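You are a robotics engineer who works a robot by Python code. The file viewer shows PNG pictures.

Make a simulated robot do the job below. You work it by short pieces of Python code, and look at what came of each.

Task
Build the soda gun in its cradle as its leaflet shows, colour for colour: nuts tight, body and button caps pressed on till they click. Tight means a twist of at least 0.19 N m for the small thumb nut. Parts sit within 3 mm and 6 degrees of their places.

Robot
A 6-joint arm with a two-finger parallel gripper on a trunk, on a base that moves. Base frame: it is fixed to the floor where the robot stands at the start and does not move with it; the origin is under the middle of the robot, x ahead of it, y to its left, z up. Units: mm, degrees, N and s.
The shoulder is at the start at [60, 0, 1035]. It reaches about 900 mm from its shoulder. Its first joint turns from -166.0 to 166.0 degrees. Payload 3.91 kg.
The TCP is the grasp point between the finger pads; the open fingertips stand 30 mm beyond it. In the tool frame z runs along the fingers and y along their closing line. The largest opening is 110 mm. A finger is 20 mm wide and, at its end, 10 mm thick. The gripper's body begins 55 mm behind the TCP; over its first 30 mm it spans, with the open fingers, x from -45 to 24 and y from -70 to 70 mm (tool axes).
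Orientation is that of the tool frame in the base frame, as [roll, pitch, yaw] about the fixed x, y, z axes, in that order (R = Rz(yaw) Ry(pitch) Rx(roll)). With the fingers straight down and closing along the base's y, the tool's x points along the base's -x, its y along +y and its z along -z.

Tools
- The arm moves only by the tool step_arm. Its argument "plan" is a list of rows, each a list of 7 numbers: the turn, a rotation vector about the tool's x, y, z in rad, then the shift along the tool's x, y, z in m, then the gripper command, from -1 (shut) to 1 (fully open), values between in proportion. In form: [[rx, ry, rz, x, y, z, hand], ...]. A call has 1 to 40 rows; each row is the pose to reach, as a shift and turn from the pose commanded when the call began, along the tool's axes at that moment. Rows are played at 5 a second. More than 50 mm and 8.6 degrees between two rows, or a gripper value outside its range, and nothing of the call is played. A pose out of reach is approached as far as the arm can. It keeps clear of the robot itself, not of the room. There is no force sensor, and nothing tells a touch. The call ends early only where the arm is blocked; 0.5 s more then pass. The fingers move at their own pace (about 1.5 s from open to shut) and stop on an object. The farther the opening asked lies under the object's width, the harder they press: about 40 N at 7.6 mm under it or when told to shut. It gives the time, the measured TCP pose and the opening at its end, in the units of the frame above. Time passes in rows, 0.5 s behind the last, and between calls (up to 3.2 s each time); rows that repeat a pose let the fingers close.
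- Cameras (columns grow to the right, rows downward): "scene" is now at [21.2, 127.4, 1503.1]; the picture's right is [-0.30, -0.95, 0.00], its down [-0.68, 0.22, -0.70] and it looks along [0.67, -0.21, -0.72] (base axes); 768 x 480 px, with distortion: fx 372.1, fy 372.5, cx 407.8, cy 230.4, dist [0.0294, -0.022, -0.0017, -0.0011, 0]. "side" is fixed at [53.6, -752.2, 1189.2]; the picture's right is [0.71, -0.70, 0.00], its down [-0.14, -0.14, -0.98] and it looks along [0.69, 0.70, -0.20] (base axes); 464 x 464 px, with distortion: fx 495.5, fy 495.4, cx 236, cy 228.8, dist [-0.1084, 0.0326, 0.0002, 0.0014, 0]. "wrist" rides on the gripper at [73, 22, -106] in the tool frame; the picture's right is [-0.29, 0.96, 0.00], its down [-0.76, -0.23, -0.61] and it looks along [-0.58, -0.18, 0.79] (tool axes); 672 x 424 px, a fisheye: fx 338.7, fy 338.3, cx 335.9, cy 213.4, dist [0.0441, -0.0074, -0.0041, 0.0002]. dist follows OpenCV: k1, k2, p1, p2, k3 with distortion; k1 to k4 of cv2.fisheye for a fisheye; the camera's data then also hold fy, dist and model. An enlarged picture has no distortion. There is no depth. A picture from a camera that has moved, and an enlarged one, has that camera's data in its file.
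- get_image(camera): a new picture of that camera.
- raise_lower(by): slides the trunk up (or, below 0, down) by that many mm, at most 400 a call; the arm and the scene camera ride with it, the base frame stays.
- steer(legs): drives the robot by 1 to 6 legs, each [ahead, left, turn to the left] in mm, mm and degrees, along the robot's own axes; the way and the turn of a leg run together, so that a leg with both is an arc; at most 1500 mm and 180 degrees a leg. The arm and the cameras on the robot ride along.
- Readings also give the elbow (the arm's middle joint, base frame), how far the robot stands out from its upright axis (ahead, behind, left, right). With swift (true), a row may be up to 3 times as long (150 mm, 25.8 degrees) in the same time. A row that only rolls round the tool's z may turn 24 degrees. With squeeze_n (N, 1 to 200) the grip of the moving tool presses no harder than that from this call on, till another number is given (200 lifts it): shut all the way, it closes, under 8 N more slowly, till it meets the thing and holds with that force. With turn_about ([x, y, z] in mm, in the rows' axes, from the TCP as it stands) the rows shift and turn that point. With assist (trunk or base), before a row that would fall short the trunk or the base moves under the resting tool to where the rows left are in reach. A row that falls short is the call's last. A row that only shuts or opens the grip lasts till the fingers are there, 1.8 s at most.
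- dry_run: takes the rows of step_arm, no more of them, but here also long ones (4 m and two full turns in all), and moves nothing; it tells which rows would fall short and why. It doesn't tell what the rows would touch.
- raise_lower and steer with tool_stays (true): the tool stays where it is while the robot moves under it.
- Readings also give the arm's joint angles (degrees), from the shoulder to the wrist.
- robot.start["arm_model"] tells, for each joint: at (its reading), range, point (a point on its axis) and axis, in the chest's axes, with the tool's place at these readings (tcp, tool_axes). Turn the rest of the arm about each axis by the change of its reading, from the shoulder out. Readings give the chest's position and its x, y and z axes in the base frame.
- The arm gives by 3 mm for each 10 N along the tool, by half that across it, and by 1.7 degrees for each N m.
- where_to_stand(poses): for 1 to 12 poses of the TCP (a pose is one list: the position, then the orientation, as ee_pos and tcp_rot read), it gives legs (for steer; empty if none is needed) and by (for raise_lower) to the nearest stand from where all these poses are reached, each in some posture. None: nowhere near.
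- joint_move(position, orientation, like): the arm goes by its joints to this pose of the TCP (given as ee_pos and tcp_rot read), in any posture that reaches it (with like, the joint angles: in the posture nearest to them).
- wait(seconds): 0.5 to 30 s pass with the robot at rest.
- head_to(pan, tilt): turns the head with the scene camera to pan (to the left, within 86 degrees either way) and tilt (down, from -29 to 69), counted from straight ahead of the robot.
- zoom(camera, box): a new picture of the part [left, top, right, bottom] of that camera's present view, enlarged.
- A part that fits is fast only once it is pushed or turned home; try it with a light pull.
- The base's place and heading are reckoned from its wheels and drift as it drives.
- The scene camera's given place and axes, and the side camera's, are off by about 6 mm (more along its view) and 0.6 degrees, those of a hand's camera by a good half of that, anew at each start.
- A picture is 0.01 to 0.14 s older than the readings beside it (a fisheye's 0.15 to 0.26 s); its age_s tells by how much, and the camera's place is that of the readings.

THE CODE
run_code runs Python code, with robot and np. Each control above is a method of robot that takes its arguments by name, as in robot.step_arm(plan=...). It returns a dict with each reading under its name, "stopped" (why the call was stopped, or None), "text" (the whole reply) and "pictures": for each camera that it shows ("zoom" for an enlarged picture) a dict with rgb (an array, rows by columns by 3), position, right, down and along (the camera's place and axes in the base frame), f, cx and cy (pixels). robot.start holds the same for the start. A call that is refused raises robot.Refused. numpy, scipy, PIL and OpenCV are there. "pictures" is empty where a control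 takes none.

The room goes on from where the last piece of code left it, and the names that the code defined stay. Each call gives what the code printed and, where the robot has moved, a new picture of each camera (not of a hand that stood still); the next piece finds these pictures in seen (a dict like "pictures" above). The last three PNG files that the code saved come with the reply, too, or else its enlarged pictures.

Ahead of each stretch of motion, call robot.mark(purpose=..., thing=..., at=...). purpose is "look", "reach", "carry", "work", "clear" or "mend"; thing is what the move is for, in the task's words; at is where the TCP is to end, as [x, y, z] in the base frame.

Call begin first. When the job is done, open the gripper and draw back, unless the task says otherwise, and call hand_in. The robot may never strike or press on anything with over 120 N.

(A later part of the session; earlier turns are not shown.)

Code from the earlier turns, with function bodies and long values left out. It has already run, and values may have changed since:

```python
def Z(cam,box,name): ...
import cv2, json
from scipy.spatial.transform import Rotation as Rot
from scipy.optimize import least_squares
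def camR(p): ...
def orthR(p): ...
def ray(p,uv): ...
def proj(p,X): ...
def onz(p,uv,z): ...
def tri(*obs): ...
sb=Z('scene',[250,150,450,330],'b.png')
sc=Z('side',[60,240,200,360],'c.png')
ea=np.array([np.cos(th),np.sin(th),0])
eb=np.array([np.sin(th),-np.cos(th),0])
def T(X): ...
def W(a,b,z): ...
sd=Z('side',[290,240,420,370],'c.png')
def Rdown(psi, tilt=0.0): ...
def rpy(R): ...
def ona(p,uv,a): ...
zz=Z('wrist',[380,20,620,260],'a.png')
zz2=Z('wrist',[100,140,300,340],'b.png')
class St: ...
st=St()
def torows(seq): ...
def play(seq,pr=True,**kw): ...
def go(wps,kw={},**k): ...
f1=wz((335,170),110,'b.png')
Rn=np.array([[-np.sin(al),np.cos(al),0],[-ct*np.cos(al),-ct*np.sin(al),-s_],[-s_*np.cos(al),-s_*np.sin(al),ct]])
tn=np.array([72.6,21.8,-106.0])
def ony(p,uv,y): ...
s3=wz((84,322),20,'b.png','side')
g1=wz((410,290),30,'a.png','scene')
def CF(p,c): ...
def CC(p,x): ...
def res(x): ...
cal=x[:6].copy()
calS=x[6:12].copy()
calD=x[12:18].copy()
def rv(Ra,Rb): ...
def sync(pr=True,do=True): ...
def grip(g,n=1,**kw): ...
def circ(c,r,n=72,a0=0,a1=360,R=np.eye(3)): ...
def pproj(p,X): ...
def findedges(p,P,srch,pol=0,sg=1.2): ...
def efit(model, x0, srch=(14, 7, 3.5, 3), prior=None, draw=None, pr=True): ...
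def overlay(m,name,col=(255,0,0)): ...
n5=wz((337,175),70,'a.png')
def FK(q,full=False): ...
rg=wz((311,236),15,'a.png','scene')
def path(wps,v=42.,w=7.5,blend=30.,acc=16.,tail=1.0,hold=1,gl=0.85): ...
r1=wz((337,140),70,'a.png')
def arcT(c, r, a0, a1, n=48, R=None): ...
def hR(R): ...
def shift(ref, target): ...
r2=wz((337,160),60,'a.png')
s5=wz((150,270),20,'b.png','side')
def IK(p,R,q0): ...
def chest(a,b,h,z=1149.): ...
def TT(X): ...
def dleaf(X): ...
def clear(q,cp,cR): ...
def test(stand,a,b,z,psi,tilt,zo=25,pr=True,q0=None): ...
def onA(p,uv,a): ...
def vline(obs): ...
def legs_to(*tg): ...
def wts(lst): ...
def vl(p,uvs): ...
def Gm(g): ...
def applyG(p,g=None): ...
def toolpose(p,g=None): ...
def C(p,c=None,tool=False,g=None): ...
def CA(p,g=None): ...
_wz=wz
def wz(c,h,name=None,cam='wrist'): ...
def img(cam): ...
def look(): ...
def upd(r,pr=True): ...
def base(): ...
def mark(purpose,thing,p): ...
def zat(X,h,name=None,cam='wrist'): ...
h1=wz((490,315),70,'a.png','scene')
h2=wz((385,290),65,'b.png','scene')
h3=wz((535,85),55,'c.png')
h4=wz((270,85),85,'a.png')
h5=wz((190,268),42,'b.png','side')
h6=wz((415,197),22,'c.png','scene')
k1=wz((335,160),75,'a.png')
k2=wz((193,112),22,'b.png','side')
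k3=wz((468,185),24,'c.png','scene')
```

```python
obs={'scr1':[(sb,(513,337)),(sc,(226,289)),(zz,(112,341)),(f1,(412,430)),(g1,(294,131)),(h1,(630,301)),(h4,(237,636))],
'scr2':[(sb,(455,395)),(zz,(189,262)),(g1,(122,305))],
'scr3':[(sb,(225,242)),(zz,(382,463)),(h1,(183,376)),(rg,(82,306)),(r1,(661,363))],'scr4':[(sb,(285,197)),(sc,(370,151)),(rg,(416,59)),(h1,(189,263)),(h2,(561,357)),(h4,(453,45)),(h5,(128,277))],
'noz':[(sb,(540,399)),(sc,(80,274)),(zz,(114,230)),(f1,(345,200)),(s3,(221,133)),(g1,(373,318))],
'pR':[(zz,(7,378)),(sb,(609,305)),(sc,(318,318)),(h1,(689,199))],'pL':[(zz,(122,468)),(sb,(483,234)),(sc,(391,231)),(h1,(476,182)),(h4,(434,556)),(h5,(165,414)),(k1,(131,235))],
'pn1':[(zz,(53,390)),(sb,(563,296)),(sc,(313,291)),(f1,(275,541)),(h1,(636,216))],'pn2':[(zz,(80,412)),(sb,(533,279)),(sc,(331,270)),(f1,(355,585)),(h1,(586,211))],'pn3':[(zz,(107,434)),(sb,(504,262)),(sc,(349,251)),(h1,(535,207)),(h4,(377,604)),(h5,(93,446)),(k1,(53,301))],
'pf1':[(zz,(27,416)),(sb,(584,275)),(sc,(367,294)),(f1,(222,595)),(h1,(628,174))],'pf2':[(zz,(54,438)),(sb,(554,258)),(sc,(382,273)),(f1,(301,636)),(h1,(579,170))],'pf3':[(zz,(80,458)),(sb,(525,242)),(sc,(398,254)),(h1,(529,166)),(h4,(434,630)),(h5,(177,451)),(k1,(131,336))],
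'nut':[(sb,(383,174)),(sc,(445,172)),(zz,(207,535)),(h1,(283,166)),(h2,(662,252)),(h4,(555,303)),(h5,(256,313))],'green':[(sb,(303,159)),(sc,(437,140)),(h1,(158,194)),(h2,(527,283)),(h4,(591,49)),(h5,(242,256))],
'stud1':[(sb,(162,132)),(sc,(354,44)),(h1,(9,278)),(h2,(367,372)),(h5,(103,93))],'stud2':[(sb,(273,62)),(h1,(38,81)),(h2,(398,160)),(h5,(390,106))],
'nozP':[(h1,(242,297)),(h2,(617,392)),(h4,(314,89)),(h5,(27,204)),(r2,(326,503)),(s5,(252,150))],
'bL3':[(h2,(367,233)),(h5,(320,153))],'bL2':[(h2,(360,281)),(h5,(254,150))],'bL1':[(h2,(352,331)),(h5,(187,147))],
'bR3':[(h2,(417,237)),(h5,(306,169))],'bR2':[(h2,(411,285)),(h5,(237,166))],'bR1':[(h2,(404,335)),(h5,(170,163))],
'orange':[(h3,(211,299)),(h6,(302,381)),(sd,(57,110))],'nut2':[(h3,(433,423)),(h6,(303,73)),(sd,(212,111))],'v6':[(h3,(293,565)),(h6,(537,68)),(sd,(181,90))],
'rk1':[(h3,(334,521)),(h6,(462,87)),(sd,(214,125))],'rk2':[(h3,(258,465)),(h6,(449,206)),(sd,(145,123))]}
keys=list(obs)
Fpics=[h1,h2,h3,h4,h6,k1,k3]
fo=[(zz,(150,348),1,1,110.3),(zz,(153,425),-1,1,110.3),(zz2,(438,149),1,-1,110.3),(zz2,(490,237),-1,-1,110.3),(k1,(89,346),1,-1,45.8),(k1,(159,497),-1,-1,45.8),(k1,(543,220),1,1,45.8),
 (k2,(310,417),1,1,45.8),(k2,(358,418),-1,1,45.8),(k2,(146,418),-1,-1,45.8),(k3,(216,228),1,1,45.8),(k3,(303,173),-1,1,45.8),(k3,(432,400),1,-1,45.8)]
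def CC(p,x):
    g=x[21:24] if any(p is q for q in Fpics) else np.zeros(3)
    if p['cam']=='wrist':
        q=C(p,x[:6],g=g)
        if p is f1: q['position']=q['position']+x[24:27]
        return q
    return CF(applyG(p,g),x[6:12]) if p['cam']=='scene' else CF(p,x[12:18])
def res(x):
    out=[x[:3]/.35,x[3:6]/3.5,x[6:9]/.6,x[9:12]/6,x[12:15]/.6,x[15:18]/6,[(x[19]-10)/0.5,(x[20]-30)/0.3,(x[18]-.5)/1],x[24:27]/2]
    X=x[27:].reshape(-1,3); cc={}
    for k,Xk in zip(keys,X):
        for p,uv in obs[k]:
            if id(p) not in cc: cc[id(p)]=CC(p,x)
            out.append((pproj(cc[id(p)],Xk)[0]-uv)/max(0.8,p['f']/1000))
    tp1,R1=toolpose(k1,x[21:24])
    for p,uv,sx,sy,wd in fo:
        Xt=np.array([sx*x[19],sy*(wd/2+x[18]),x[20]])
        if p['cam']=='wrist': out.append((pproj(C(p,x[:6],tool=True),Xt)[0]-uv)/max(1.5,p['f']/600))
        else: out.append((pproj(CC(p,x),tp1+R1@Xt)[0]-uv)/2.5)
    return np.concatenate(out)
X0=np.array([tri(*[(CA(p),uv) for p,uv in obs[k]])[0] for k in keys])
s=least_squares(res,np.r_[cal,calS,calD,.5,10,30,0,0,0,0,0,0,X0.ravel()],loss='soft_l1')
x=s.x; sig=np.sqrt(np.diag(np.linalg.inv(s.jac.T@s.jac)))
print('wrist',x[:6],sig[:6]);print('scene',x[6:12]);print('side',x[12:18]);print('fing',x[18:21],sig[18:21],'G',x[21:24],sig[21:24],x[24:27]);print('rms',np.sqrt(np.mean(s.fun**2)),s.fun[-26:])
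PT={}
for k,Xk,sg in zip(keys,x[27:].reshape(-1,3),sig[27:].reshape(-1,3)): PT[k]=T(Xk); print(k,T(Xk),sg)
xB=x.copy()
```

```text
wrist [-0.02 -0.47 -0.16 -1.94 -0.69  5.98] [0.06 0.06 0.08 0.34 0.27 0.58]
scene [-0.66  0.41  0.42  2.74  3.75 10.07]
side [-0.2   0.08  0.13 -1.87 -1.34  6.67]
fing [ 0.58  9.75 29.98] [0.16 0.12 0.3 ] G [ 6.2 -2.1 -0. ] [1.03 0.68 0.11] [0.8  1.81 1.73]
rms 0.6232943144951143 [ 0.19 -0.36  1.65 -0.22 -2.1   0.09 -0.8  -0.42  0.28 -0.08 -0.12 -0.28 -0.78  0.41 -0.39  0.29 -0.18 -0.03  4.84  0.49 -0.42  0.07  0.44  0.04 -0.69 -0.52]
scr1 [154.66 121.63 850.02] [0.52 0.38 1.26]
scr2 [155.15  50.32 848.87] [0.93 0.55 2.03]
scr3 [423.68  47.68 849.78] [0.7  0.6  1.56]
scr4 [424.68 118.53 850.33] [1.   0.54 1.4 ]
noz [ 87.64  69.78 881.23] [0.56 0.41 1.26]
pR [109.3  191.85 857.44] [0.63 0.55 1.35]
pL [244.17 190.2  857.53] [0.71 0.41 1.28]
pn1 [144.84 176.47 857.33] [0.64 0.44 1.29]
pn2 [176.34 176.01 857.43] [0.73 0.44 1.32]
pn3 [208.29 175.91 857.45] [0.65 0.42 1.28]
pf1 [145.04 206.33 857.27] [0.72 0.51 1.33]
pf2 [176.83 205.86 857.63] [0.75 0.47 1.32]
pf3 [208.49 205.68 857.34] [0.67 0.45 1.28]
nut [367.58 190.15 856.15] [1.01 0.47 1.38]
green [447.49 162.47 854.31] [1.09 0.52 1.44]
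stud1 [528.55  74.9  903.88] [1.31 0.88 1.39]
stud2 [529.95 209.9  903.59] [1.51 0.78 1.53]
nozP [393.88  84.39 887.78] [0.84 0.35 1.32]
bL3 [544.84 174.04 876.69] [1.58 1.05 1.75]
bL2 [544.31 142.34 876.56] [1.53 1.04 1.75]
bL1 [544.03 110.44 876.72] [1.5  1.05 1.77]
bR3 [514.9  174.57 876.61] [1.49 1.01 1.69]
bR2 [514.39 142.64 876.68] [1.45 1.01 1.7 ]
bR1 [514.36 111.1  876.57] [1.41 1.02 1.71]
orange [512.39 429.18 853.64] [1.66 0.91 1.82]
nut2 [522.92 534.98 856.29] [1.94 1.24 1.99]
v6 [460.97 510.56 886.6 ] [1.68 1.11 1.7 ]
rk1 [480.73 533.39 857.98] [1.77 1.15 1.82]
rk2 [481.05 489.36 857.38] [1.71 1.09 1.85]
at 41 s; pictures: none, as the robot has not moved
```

```python
cal=xB[:6].copy();calS=xB[6:12].copy();calD=xB[12:18].copy(); st.G[0]=xB[21:24].copy()
upd(st.r); sync(); print(base())
A6=C(n5,tool=True); print(efit(lambda x:[(A6,circ(x[:3],11.26),0)],onz(A6,(326,409),10)))
print('leaf',T(tri((CF(wz((290,180),25,None,'side'),calD),(297,121)),(CA(img('scene')),(436,141)))[0]))
H3=CA(h3)
for uv in [(365,668),(668,390)]: print('table back',T(onz(H3,uv,841)))
for uv in [(262,0),(668,350)]: print('table left',T(onz(H3,uv,841)))
print('foot',T(onz(H3,(95,481),843)))
def dleaf(X):
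    Y=TT(X); p0=np.array([255,841.]);p1=np.array([412,1106.]); d=p1-p0; t=np.clip((Y[:,1:]-p0)@d/(d@d),0,1)
    return np.sqrt(((Y[:,1:]-p0-t[:,None]*d)**2).sum(1)+np.maximum(0,np.maximum(24-Y[:,0],Y[:,0]-449))**2)
WALL=618.
sF=tuple(base())
for nm,t in [('nut2',(523,535,851)),('orange',(512,429,849))]:
    print(nm)
    for psi in (90,105,120,135,150,180):
        for tilt in (0,10,15,20,25,30):
            q,e,c=test(sF,*t,psi,tilt,pr=False)
            if e<1 and c[0]>18 and c[2]>10 and q[3]>15: print(psi,tilt,np.round(q),c)
```

```text
t 40.6 stop None T [ 393.18  187.08 1217.  ] grip 45.8 q [-3.1, 10.5, 0.0, 90.0, 0.0, 79.2, 58.1]
actual [ 394.69  185.77 1216.82] minus cmd [ 6.2 -2.1 -0. ] rot [ 0.  0. -0.]
[ 297.53 -225.5    79.69]
fit [ 0.3  -0.06  9.19] med res 0.2 n 72 / 72
[ 0.3  -0.06  9.19]
leaf [ 448.67  404.34 1104.84]
table back [444.98 617.12 841.  ]
table back [575.74 616.1  841.  ]
table left [581.31 380.23 841.  ]
table left [583.89 601.55 841.  ]
foot [446.74 448.47 843.  ]
nut2
90 30 [-10.  79.   0.  42. -19.  32.  34.] (19, 'fore', 84)
105 20 [-10.  86.   0.  23. -14.  55.  42.] (28, 'fore', 50)
105 25 [-11.  83.   0.  31. -20.  47.  48.] (36, 'fore', 58)
105 30 [-12.  81.   0.  36. -28.  41.  55.] (44, 'fore', 66)
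120 25 [-13.  88.   0.  21. -23.  58.  63.] (51, 'fore', 42)
120 30 [-14.  86.   0.  26. -30.  53.  70.] (62, 'fore', 49)
orange
90 10 [-10.  71.   0.  54.  -5.  45.  23.] (21, 'fore', 159)
90 15 [-11.  69.   0.  59.  -9.  37.  27.] (21, 'wr', 166)
90 20 [-11.  68.   0.  64. -15.  30.  33.] (21, 'wr', 174)
90 25 [-12.  67.   0.  68. -24.  23.  43.] (21, 'hand', 182)
105 10 [-11.  72.   0.  53.  -8.  48.  41.] (26, 'hand', 141)
105 15 [-12.  70.   0.  57. -14.  41.  47.] (21, 'hand', 149)
105 30 [-15.  68.   0.  68. -45.  27.  78.] (19, 'hand', 172)
120 10 [-11.  73.   0.  50. -10.  51.  58.] (30, 'hand', 128)
120 15 [-13.  72.   0.  54. -17.  46.  64.] (33, 'hand', 134)
120 20 [-14.  71.   0.  57. -24.  43.  71.] (37, 'hand', 141)
120 25 [-16.  71.   0.  60. -33.  40.  80.] (33, 'hand', 148)
120 30 [-17.  71.   0.  62. -43.  39.  90.] (29, 'hand', 155)
135 10 [-12.  74.   0.  47. -11.  55.  73.] (43, 'fore', 118)
135 15 [-14.  74.   0.  50. -18.  53.  79.] (37, 'hand', 123)
135 20 [-15.  73.   0.  51. -25.  51.  86.] (33, 'hand', 129)
135 25 [-17.  74.   0.  53. -32.  50.  92.] (33, 'hand', 135)
135 30 [-19.  74.   0.  54. -39.  50.  99.] (37, 'hand', 140)
150 10 [-12.  76.   0.  44. -12.  60.  88.] (32, 'hand', 113)
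150 15 [-14.  76.   0.  44. -17.  59.  93.] (32, 'hand', 117)
150 20 [-16.  76.   0.  45. -23.  60.  98.] (37, 'hand', 121)
150 25 [-17.  77.   0.  45. -29.  61. 103.] (44, 'hand', 125)
150 30 [-19.  78.   0.  44. -34.  62. 107.] (50, 'hand', 129)
180 10 [-12.  79.   0.  36. -10.  69. 116.] (44, 'hand', 119)
180 15 [-14.  81.   0.  32. -14.  73. 119.] (54, 'hand', 119)
180 20 [-15.  84.   0.  28. -18.  78. 121.] (62, 'hand', 119)
180 25 [-17.  87.   0.  23. -22.  83. 122.] (68, 'hand', 119)
180 30 [-18.  90.   0.  17. -26.  88. 123.] (75, 'hand', 119)
at 41 s; pictures: 171_zoom.png
```

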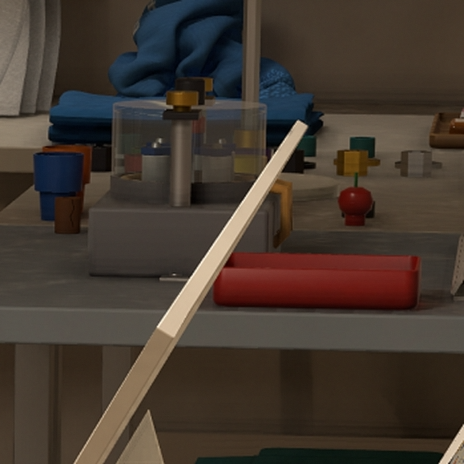

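```python
def check(seq,pr=True):
    R,t=Gm(st.G[0]); cp=R@np.array(st.r['chest position'])+t; cR=R@np.array(st.r['chest axes']).T
    q=np.array(st.r['joint angles']); worst=(999,'',0); ww=999; mj=0; me=0; qs=[]
    for i,(p,Rr,g) in enumerate(seq):
        q2,e=IK(cR.T@(p-cp),cR.T@Rr,q); mj=max(mj,np.abs(q2-q).max()); q=q2; me=max(me,e); qs.append(q)
        c=clear(q,cp,cR); tip=dleaf(np.array([p+Rr[:,2]*z+Rr[:,1]*y for z in(-30,0,30,45) for y in (-g/2-15,g/2+15)])).min()-10
        if c[0]<worst[0]: worst=(c[0],c[1],i)
        if tip<worst[0]: worst=(round(tip),'tip',i)
        ww=min(ww,c[2])
    qs=np.array(qs)
    if pr: print('rows',len(seq),'leaf',worst,'wall',ww,'max joint step',round(mj,1),'ik err',round(me,1),'min|q5|',np.abs(qs[:,5]).min().round(),'min q3',qs[:,3].min().round(),'end',np.round(q))
    return worst[0],ww,mj,me
def gp(X,R,zo,xo=0): return np.array(X)-R[:,2]*zo-R[:,0]*xo
Rg=Rdown(105,27); nut2=np.array([522.9,535.0,850.7])
pg=gp(W(*nut2),Rg,27); pre=pg+np.array([0,0,35.])
seq=path([(W(540,300,1060),Rdown(115,15),38),(W(545,470,960),Rg,36),(pre,Rg,36)])
c=check(seq)
if c[0]>15 and c[1]>10 and c[3]<1:
    mark('reach','thumb nut',pg); play(seq); sync(do=False)
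    m1=zat(W(*nut2),30,'a.png')
```

```text
rows 18 leaf (22, 'hand', 9) wall 62 max joint step 7.4 ik err 0.0 min|q5| 44.0 min q3 35.0 end [-12.  78.   0.  35. -22.  47.  49.]
t 44.9 stop None T [522.06 523.43 908.5 ] grip 36.4 q [-11.2, 77.7, 0.0, 36.0, -22.0, 46.1, 49.1]
actual [521.37 523.5  909.35] minus cmd [-4.71  0.34 -0.41] rot [ 0.06 -0.06 -0.02]
at 45 s; pictures: scene, wrist, side, a.png
```

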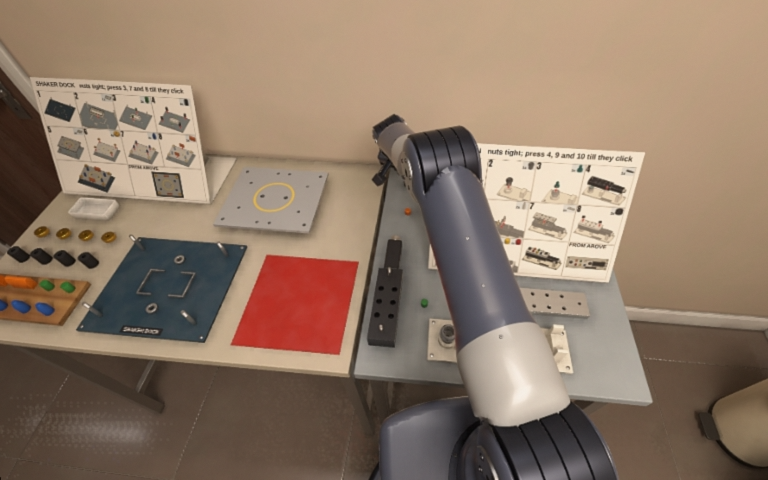

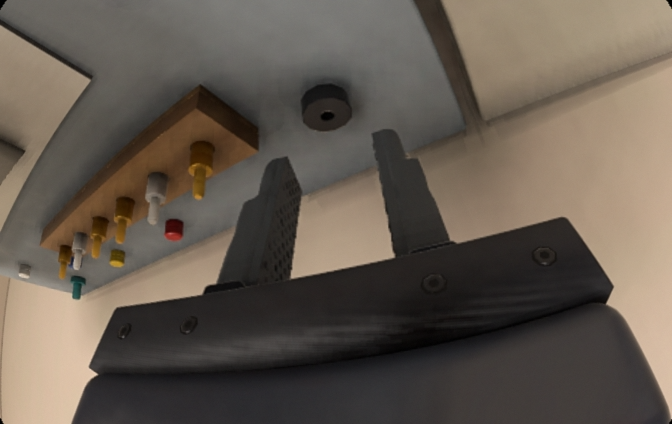

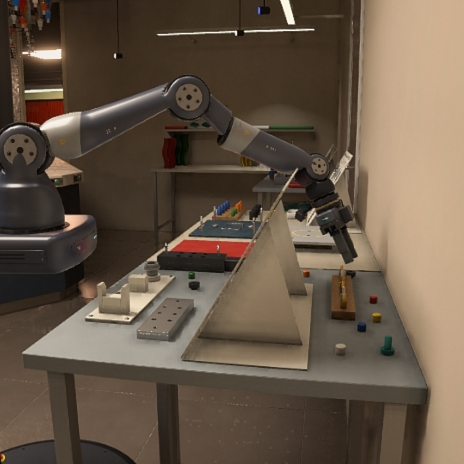

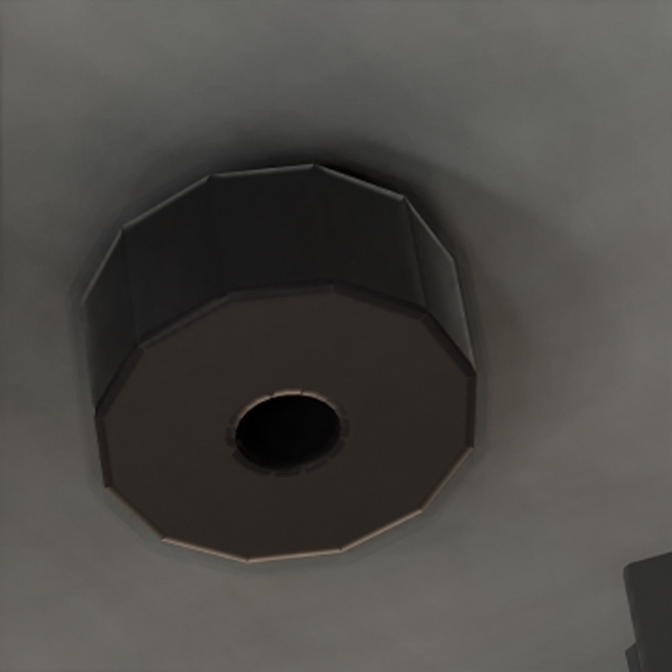

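```python
M1=CA(m1); X=T(onz(M1,(288,430),856.2)); print(X, T(tri((M1,(288,430)),(CA(h3),(433,423)))[0]))
for uv in [(95,412),(105,487),(163,540),(248,560),(341,549),(422,511),(474,448),(477,375)]:
    d=T(onz(M1,uv,855.8))-X; print(np.hypot(d[0],d[1]).round(2),np.degrees(np.arctan2(d[1],d[0])).round(1))
m2=wz((185,175),70,'a.png'); m3=wz((75,255),60,'b.png')
```

```text
[519.07 534.13 856.2 ] [521.9  528.98 862.53]
12.15 -136.7
12.42 -168.4
12.71 161.6
12.7 133.2
12.68 104.6
12.77 76.5
12.59 47.4
12.21 17.1
at 45 s; pictures: a.png, b.png
```

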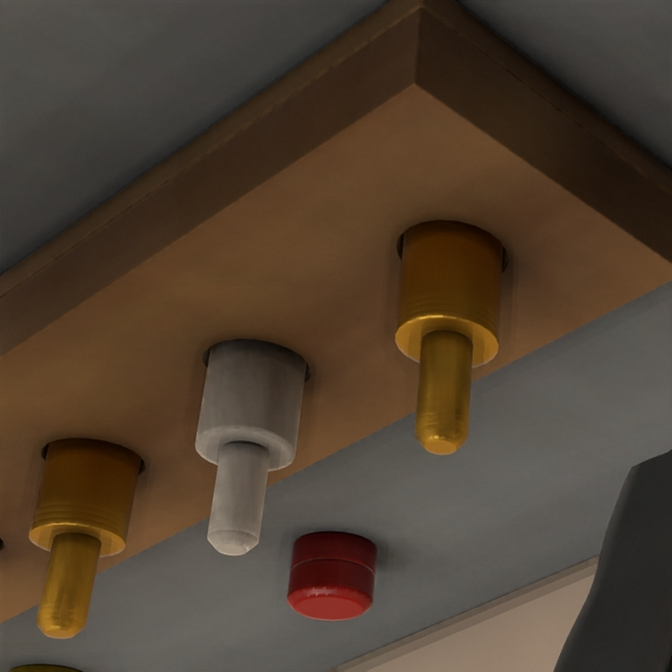

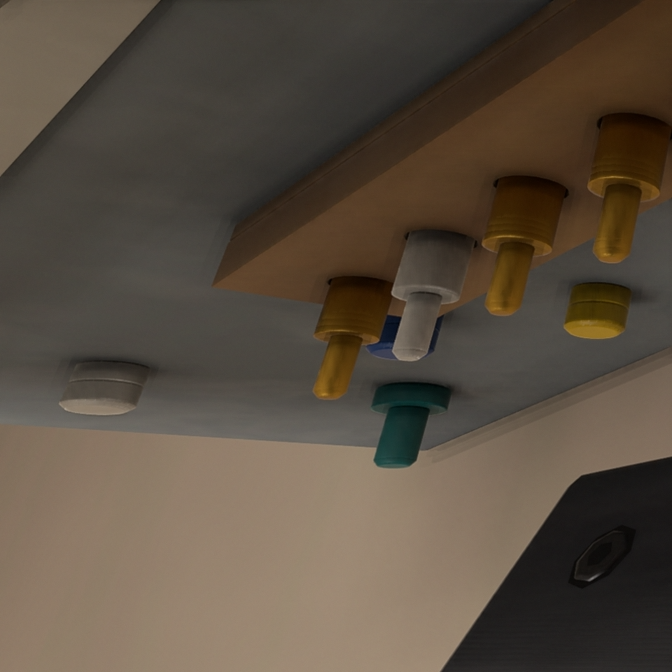

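```python
print(st.r['text'])
M2=CA(m2)
print('v6',T(onz(M2,(441,446),886.6)),PT['v6'],'rk2',T(onz(M2,(416,82),857.5)),PT['rk2'])
h7=wz((490,315),70,None,'scene'); h8=wz((385,290),65,'b.png','scene')
print(h8['position'],h2['position'],h8['right']*1000,h2['right']*1000,h8['along']*1000,h2['along']*1000)
a_=cv2.cvtColor(h2['rgb'],cv2.COLOR_RGB2GRAY).astype(np.float32)[:,:520]; b_=cv2.cvtColor(h8['rgb'],cv2.COLOR_RGB2GRAY).astype(np.float32)[:,:520]
print(cv2.phaseCorrelate(a_,b_),h8['f'])
k4=wz((345,255),22,'a.png','side')
```

```text
time_s: 44.9
ee_pos: [1037.0, -129.6, 908.5]
tcp_rot: [180.0, 27.0, 110.1]
grip_width: 36.4
joint angles: [-11.2, 77.7, 0.0, 36.0, -22.0, 46.1, 49.1]
elbow: [759.3, 120.7, 1252.8]
joints allow a turn about the tool's z of: [120.0, -220.0]
trunk travel left (down, up): [-590.0, 0.0]
robot x, y, heading: [425.6, 358.5, -44.7]
stands out: [810.0, 296.0, 296.0, 296.0]
chest position: [424.9, 355.7, 1149.9]
chest axes: [[0.7113, -0.7029, -0.0014], [0.7029, 0.7113, -0.0007], [0.0015, -0.0005, 1.0]]
head pan, tilt: [-5.1, 52.1]
v6 [458.53 510.83 886.6 ] [460.97 510.56 886.6 ] rk2 [477.79 489.86 857.5 ] [481.05 489.36 857.38]
[ 542.   445.6 1608.4] [ 539.7  446.6 1608.6] [-763.  -646.4    0.8] [-763.4 -645.9    0.1] [ 395.9 -468.4 -789.9] [ 396.8 -469.1 -789. ]
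((0.9886612897096256, 0.7895782954320794), 0.8576353718322001) 1377.2
at 45 s; pictures: b.png, a.png
```

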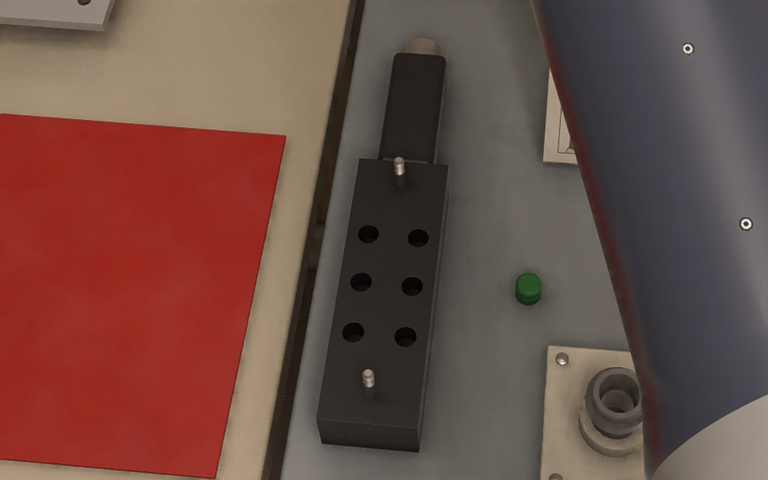

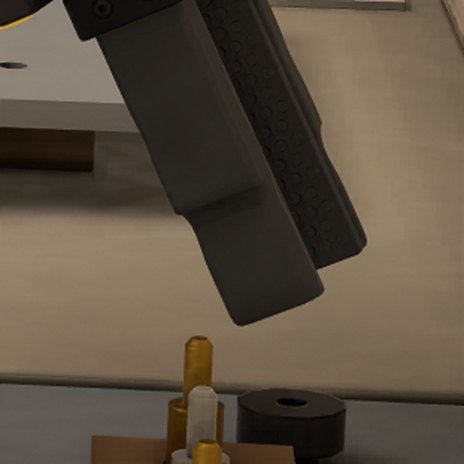

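```python
sync(False)
Rg=Rdown(121,27); nut2=np.array([519.1,534.1,850.7]); pg=gp(W(*nut2),Rg,27)
seq=path([(pg+[0,0,16],Rg,35),(pg,Rg,35)],blend=6); c=check(seq)
play(seq); sync(do=False)
m1=zat(W(*nut2),45,'a.png'); k4=wz((347,268),16,'b.png','side')
```

```text
rows 9 leaf (43, 'fore', 0) wall 45 max joint step 5.9 ik err 0.0 min|q5| 47.0 min q3 25.0 end [-13.  86.   0.  25. -27.  56.  67.]
t 46.9 stop None T [527.3  523.44 874.7 ] grip 35.1 q [-13.3, 86.0, 0.0, 24.7, -26.5, 55.8, 66.8]
actual [529.3  524.27 874.06] minus cmd [ 3.88  0.67 -0.69] rot [ 0.11 -0.16  0.29]
at 47 s; pictures: scene, wrist, side, a.png, b.png
```

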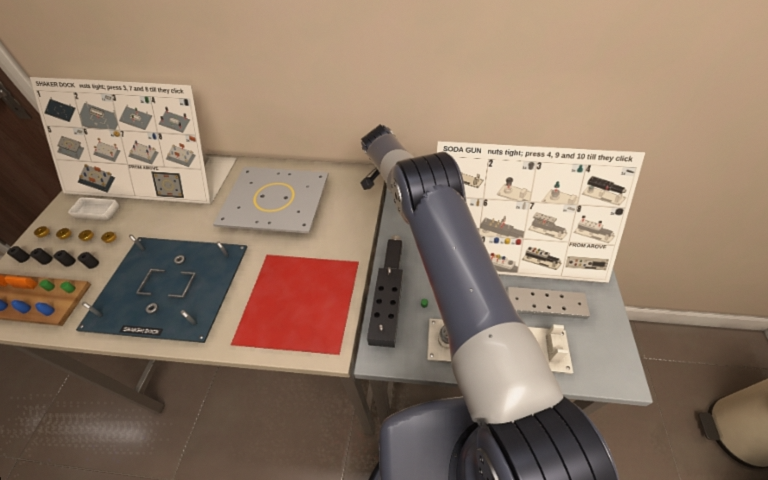

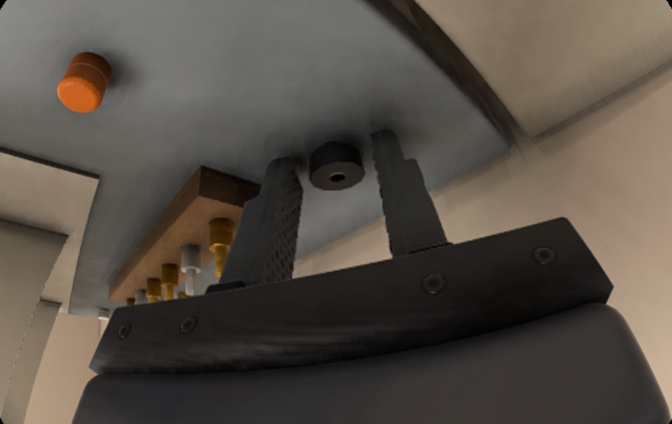

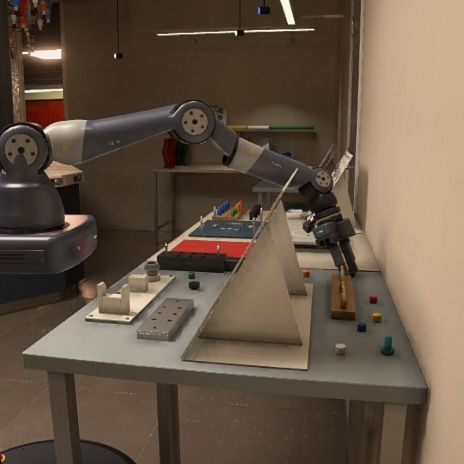

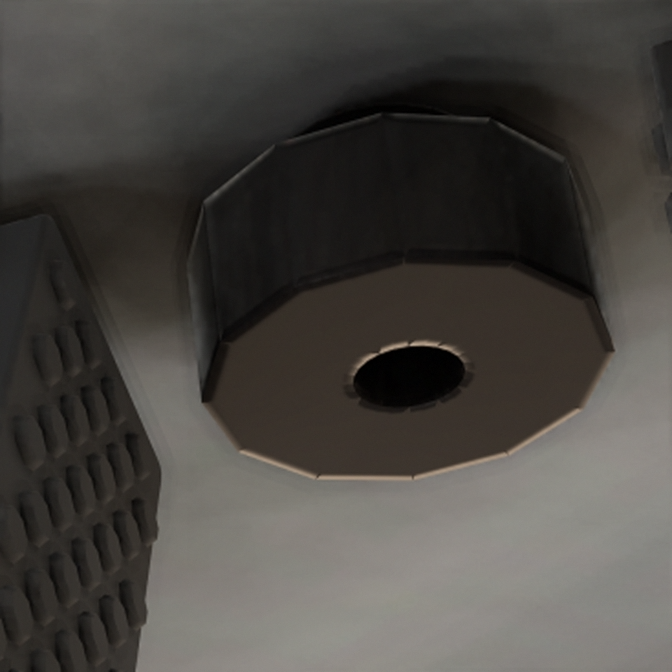

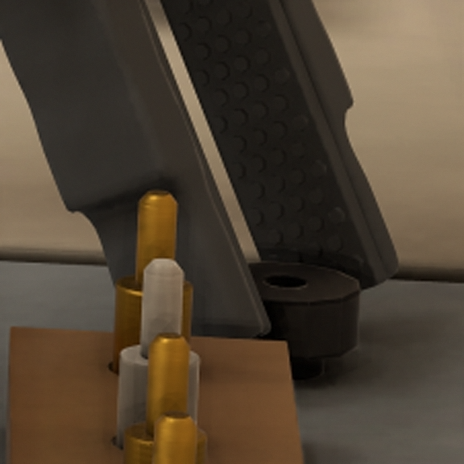

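```python
M1=CA(m1); X=onz(M1,(409,376),856.2); print('nut',T(X),'tool',st.aR.T@(X-st.ap))
grip(0,squeeze_n=20); sync(do=False)
m4=zat(X,45,'a.png'); k4=wz((347,268),16,'b.png','side')
o1=wz((85,82),45,'c.png')
```

```text
nut [524.27 533.87 856.2 ] tool [-1.54  0.64 20.83]
t 48.0 stop None T [527.4 524.  874.5] grip 24.4 q [-13.3, 86.2, 0.0, 24.4, -26.8, 56.0, 66.9]
actual [528.82 523.87 873.71] minus cmd [ 3.41  0.27 -1.05] rot [-0.01 -0.28  0.15]
at 48 s; pictures: scene, wrist, side, a.png, b.png, c.png
```

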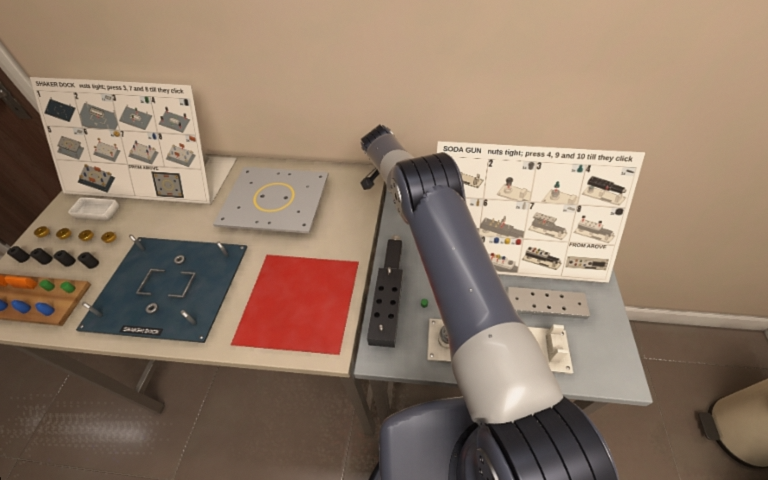

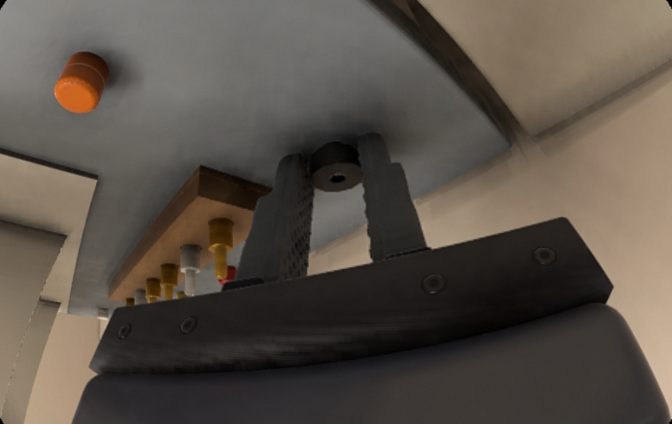

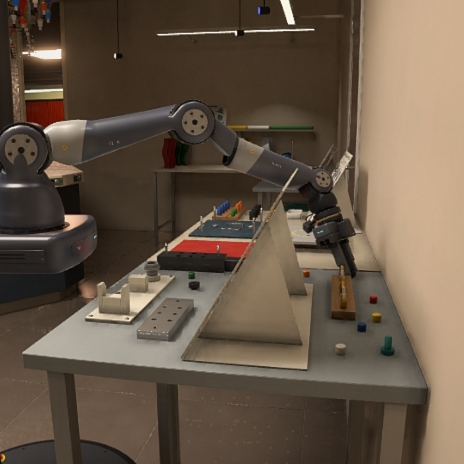

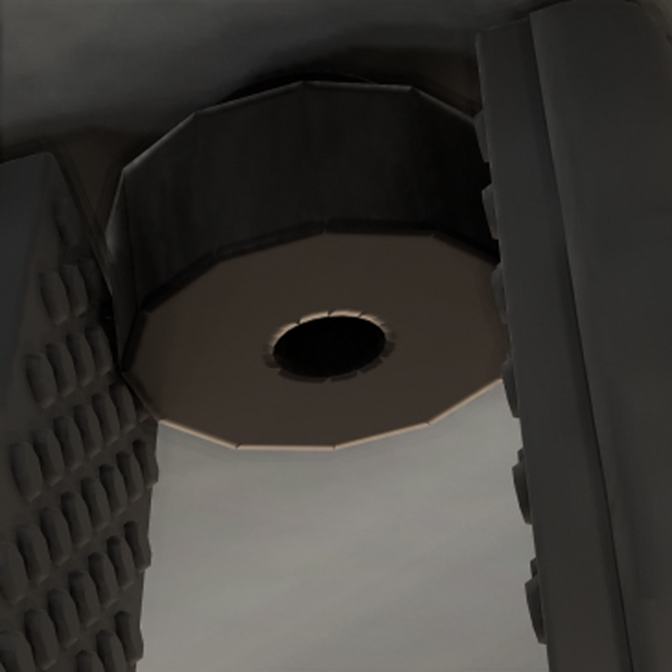

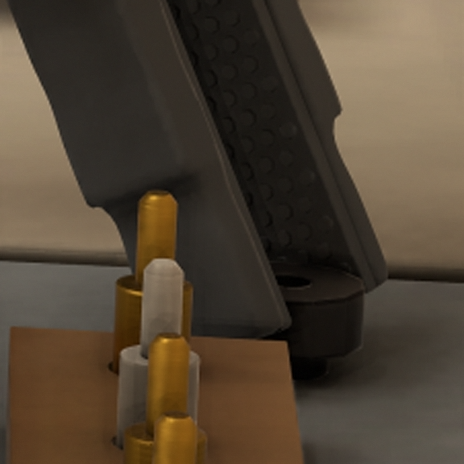

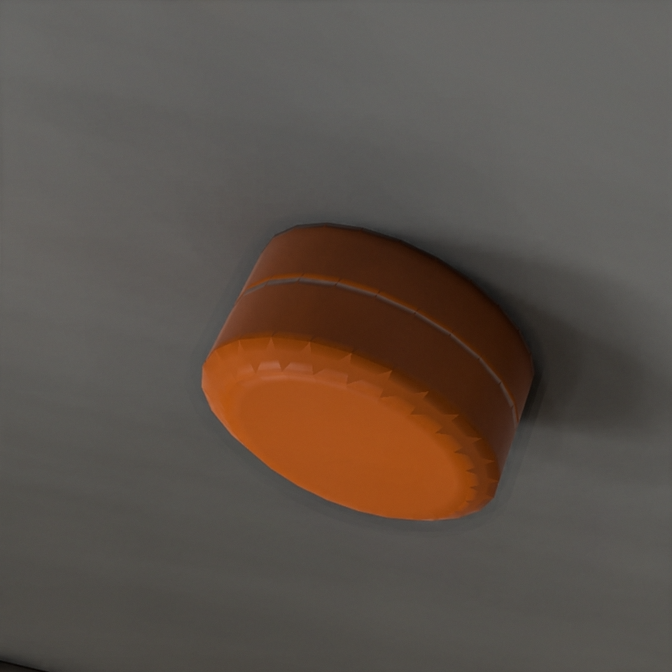

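```python
st.cp=st.cp+0.8*(st.ap-st.cp); zpick=st.cp[2]
Rp=Rdown(180,27); pp=gp(W(322,192,850.7),Rp,27); pp[2]=zpick
seq=path([(st.cp+[0,0,55],None,None),(W(560,400,965),Rdown(135,27),None),(W(530,230,975),Rdown(160,27),None),(pp+[0,0,70],Rp,None),(pp,Rp,None)])
c=check(seq)
if c[0]>12 and c[1]>10 and c[3]<1 and c[2]<20:
    mark('carry','thumb nut',pp); play(seq); sync(do=False)
    k4=zat(W(322,192,850),14,'b.png','side')
```

```text
rows 21 leaf (30, 'hand', 19) wall 45 max joint step 9.5 ik err 0.0 min|q5| 39.0 min q3 25.0 end [ -8.  55.   0. 103. -43.  39. 147.]
t 52.3 stop None T [334.65 195.17 875.3 ] grip 24.4 q [-8.0, 55.4, 0.0, 102.9, -43.4, 39.3, 146.8]
actual [334.99 194.32 874.85] minus cmd [0.73 2.32 0.94] rot [-0.11 -0.35 -0.08]
at 52 s; pictures: scene, wrist, side, b.png
```

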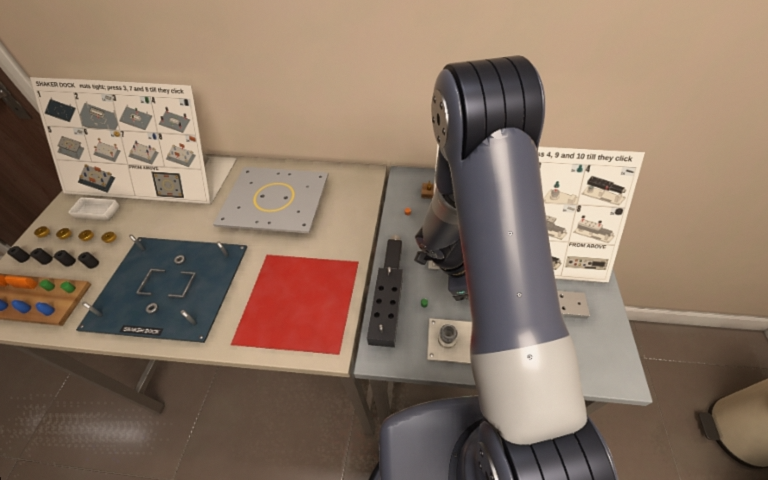

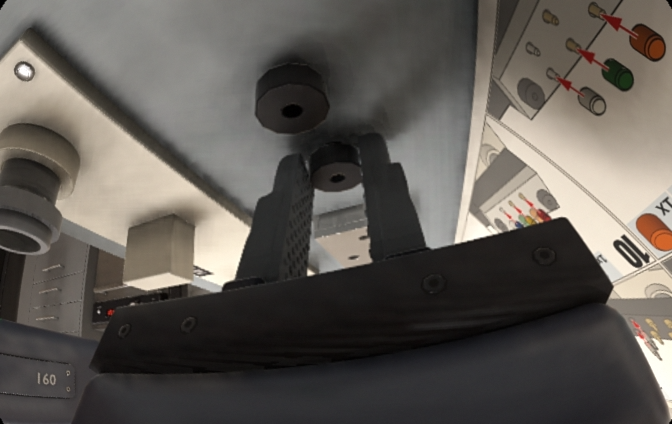

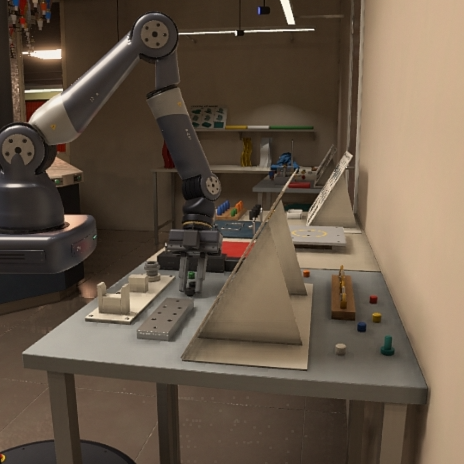

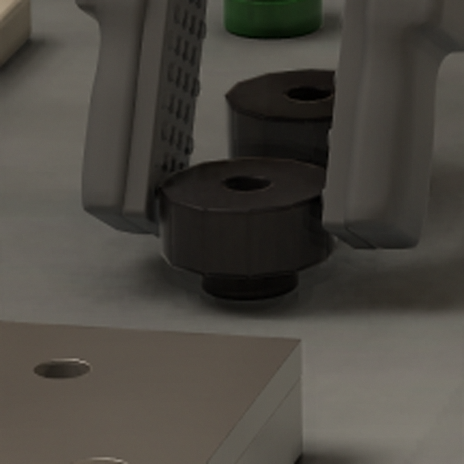

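```python
def release(g,dz=0,n=2):
    return play([(st.cp+[0,0,dz],st.cR,st.g)]*(1 if dz else 0)+[(st.cp+[0,0,dz],st.cR,g)],pr=False)
play([(st.cp+[0,0,-1.3],st.cR,0)]*2+[(st.cp+[0,0,-1.3],st.cR,36)],pr=False)
mark('clear','thumb nut',st.cp+[0,0,60])
Rg=Rdown(180,10); org=np.array([512.4,429.2,849.5]); pg=gp(W(*org),Rg,26); pre=pg+[0,0,30]
seq=path([(st.cp+[0,0,70],None,None),(W(540,220,975),Rdown(180,15),30),(W(545,400,950),Rg,30),(pre,Rg,30)],hold=2)
c=check(seq)
if c[0]>12 and c[1]>10 and c[3]<1 and c[2]<20:
    mark('reach','orange cap',pg); play(seq); sync(do=False)
    m1=zat(W(*org),25,'a.png')
```

```text
rows 19 leaf (20, 'tip', 0) wall 119 max joint step 10.4 ik err 0.0 min|q5| 39.0 min q3 37.0 end [-12.  76.   0.  37. -10.  71. 116.]
t 57.2 stop None T [518.16 429.27 905.5 ] grip 29.5 q [-11.9, 75.7, 0.0, 37.4, -9.7, 71.0, 115.8]
actual [518.12 429.79 905.47] minus cmd [1.2  0.59 0.37] rot [ 0.11  0.06 -0.1 ]
at 57 s; pictures: scene, wrist, side, a.png
```

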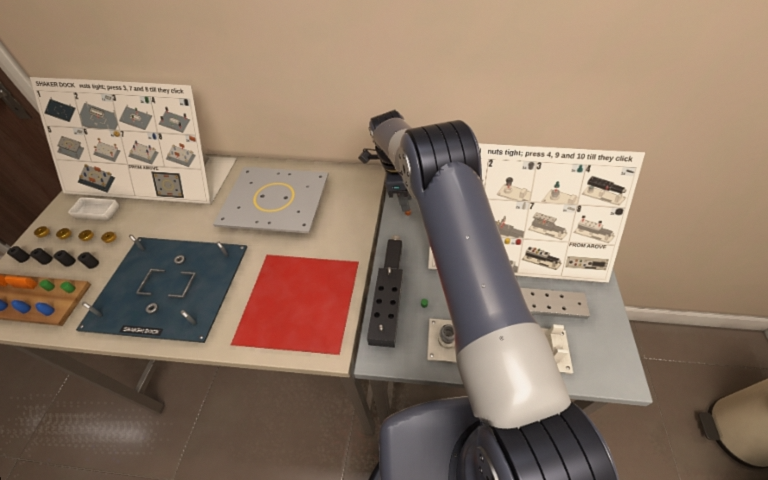

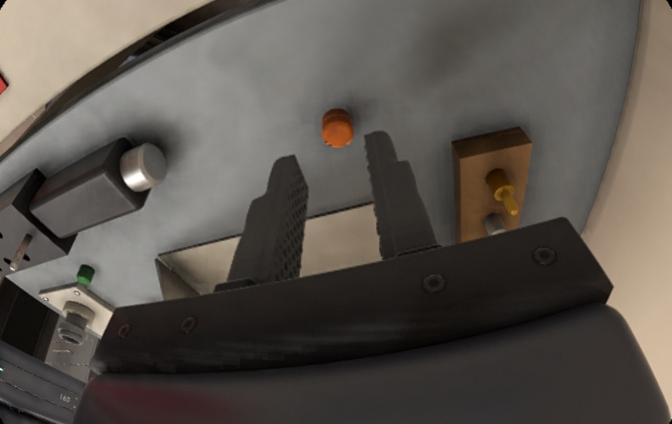

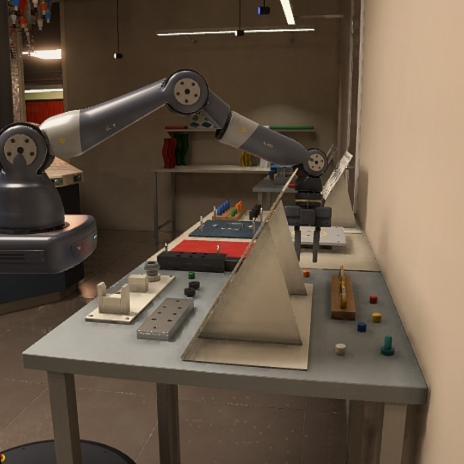

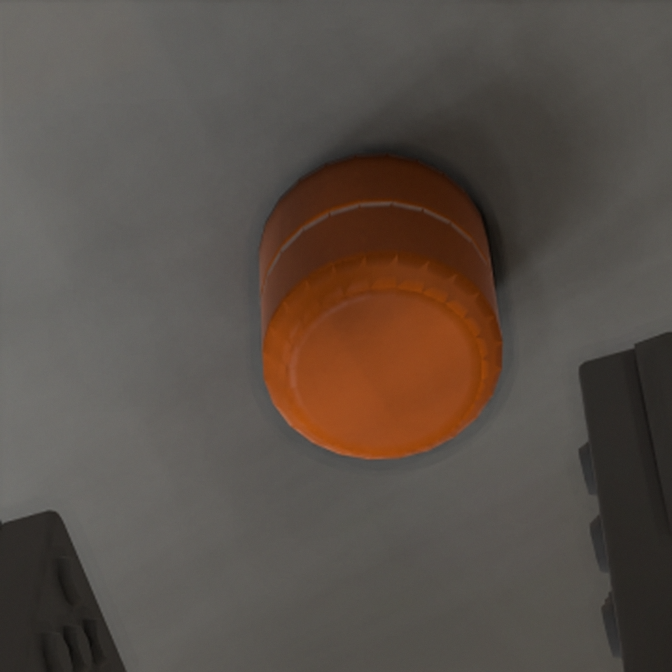

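```python
def camframe(p,c,ax=np.array([0,0,1.])):
    v=np.array(p['position'])-c; x=v-(v@ax)*ax; d=np.linalg.norm(x); x/=d; return np.c_[x,np.cross(ax,x),ax],d
def cylsil(p,c,r,h0,h1,ax=np.array([0,0,1.]),parts='bts',n=24,trim=0.1):
    # outline of a cylinder on axis ax through c, from height h0 to h1; b: bottom near arc, t: top far arc, n: top near arc, s: sides
    F,d=camframe(p,c,ax); a=np.degrees(np.arccos(r/d)); o=[]
    if 'b' in parts: o.append((p,circ(c+ax*h0,r,n,-a+5,a-5,F),0))
    if 't' in parts: o.append((p,circ(c+ax*h1,r,n,a+5,355-a,F),0))
    if 'n' in parts: o.append((p,circ(c+ax*h1,r,n,-a+5,a-5,F),0))
    if 's' in parts:
        for s_ in(-1,1):
            e=c+F@np.array([r*np.cos(np.radians(a)),s_*r*np.sin(np.radians(a)),0]); hh=np.linspace(h0+(h1-h0)*trim,h1-(h1-h0)*trim,n//2); o.append((p,e+hh[:,None]*ax,0))
    return o
ZT=841.0
M1=CA(m1); X=T(onz(M1,(384,368),853.6)); print(X)
xc=efit(lambda x:cylsil(M1,W(x[0],x[1],ZT),x[2],0.2,x[3]),[X[0],X[1],8,11.2],srch=(20,10,5,3),draw='a.png')
pg=shift([0,0,26],W(xc[0],xc[1],849.5)); print(T(pg)-T(st.cp))
go([(pg,None,27)],hold=0)
look(); m1=zat(W(xc[0],xc[1],849),25,'b.png'); M1=CA(m1)
xc2=efit(lambda x:cylsil(M1,W(x[0],x[1],ZT),xc[2],0.2,xc[3]),xc[:2],srch=(30,20,10,5,3))
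d=st.aR.T@(W(xc2[0],xc2[1],849.5)-st.ap); print('in tool',d)
if abs(d[0])<4 and abs(d[1])<3:
    grip(0,squeeze_n=20); look(); m1=zat(W(xc[0],xc[1],849),25,'c.png')
```

```text
[512.01 432.18 853.6 ]
fit [512.42 432.22   7.82  12.27] med res 0.51 n 72 / 72
[ -1.21   2.48 -30.36]
t 58.4 stop None T [515.44 430.9  875.8 ] grip 27.6 q [-11.7, 79.1, 0.0, 35.9, -10.0, 69.2, 116.0]
fit [512.64 432.52] med res 0.54 n 62 / 72
in tool [ 2.04  0.8  26.22]
t 59.6 stop None T [515.71 431.21 876.1 ] grip 15.2 q [-11.8, 79.0, 0.0, 36.1, -10.3, 68.8, 116.3]
at 60 s; pictures: scene, wrist, side, a.png, b.png, c.png
```

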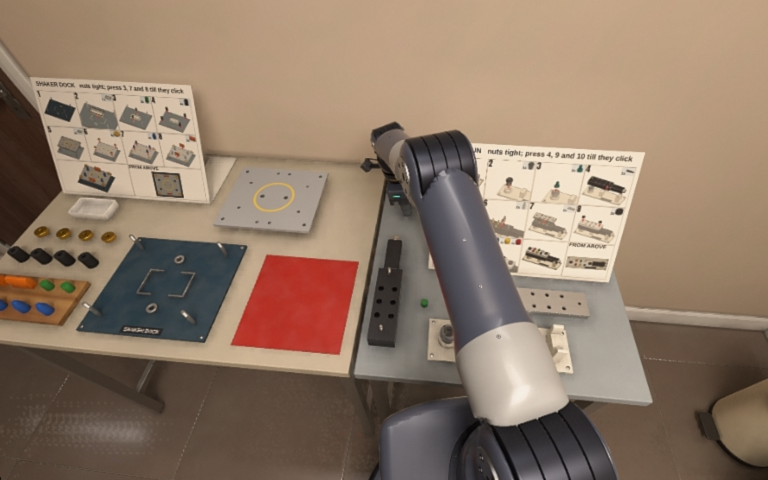

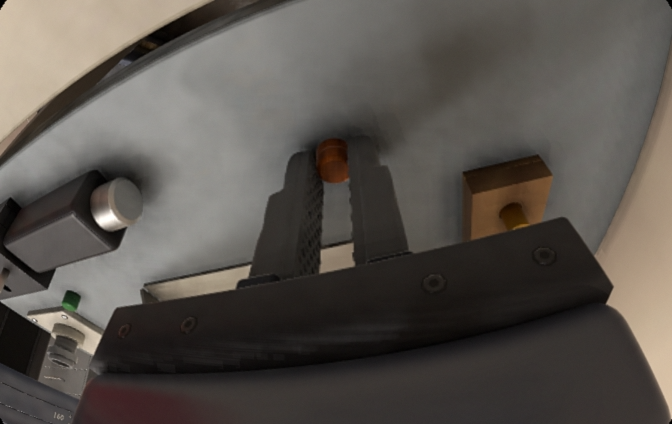

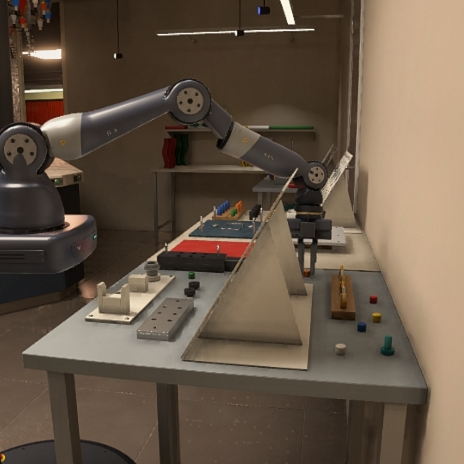

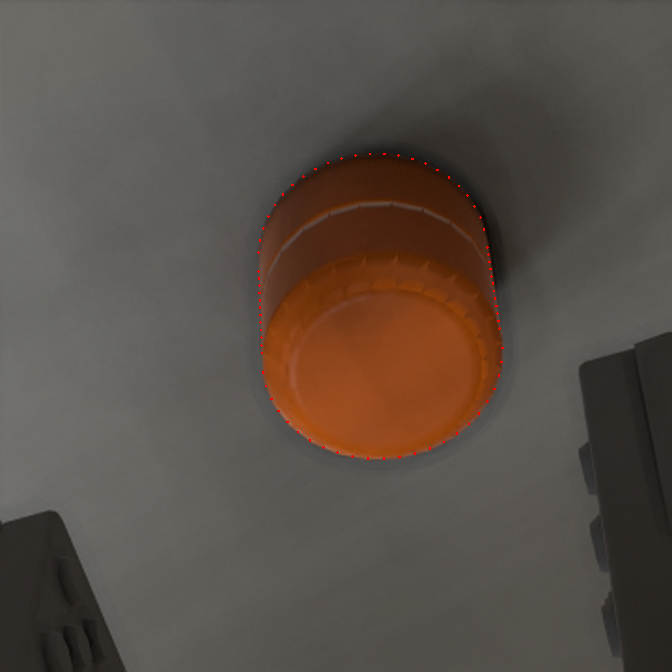

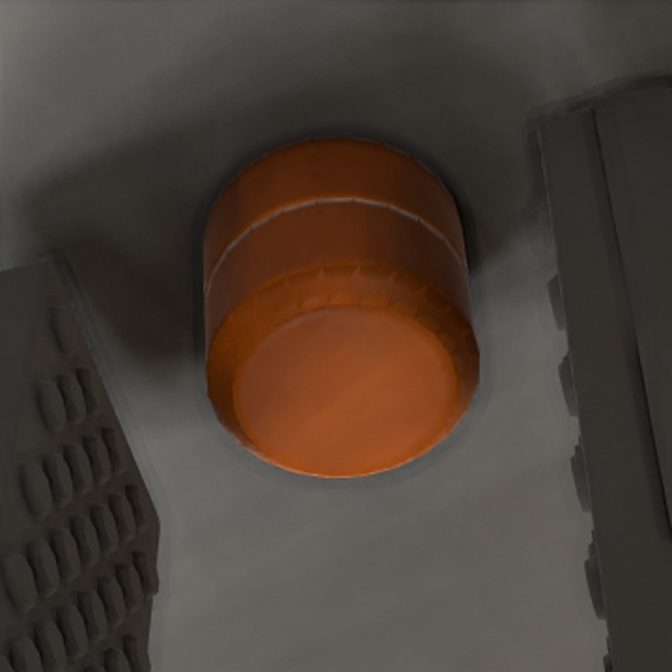

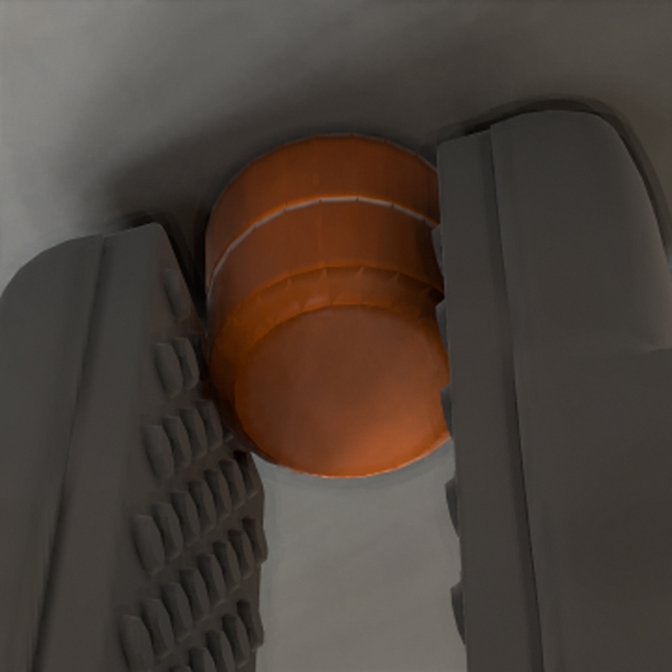

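```python
zpick=st.cp[2]; Rp=Rdown(180,10); pp=gp(W(283,192,849.5),Rp,26); pp[2]=zpick-0.8
seq=path([(st.cp+[0,0,55]+15*ea,None,None),(W(540,230,960),None,None),(pp+[0,0,70],Rp,None),(pp,Rp,None)])
c=check(seq)
if c[0]>12 and c[1]>10 and c[3]<1 and c[2]<20:
    mark('carry','orange cap',pp); play(seq); sync(do=False)
    k4=zat(W(283,192,850),14,'b.png','side')
```

```text
rows 20 leaf (36, 'hand', 18) wall 116 max joint step 11.4 ik err 0.0 min|q5| 23.0 min q3 35.0 end [  8.  51.   0. 108. -26.  23. 116.]
t 63.7 stop None T [288.17 193.39 875.7 ] grip 15.1 q [7.9, 51.1, 0.0, 107.3, -25.6, 24.2, 116.2]
actual [287.8  194.12 876.23] minus cmd [0.29 2.12 2.29] rot [ 0.06 -0.19 -0.06]
at 64 s; pictures: scene, wrist, side, b.png
```

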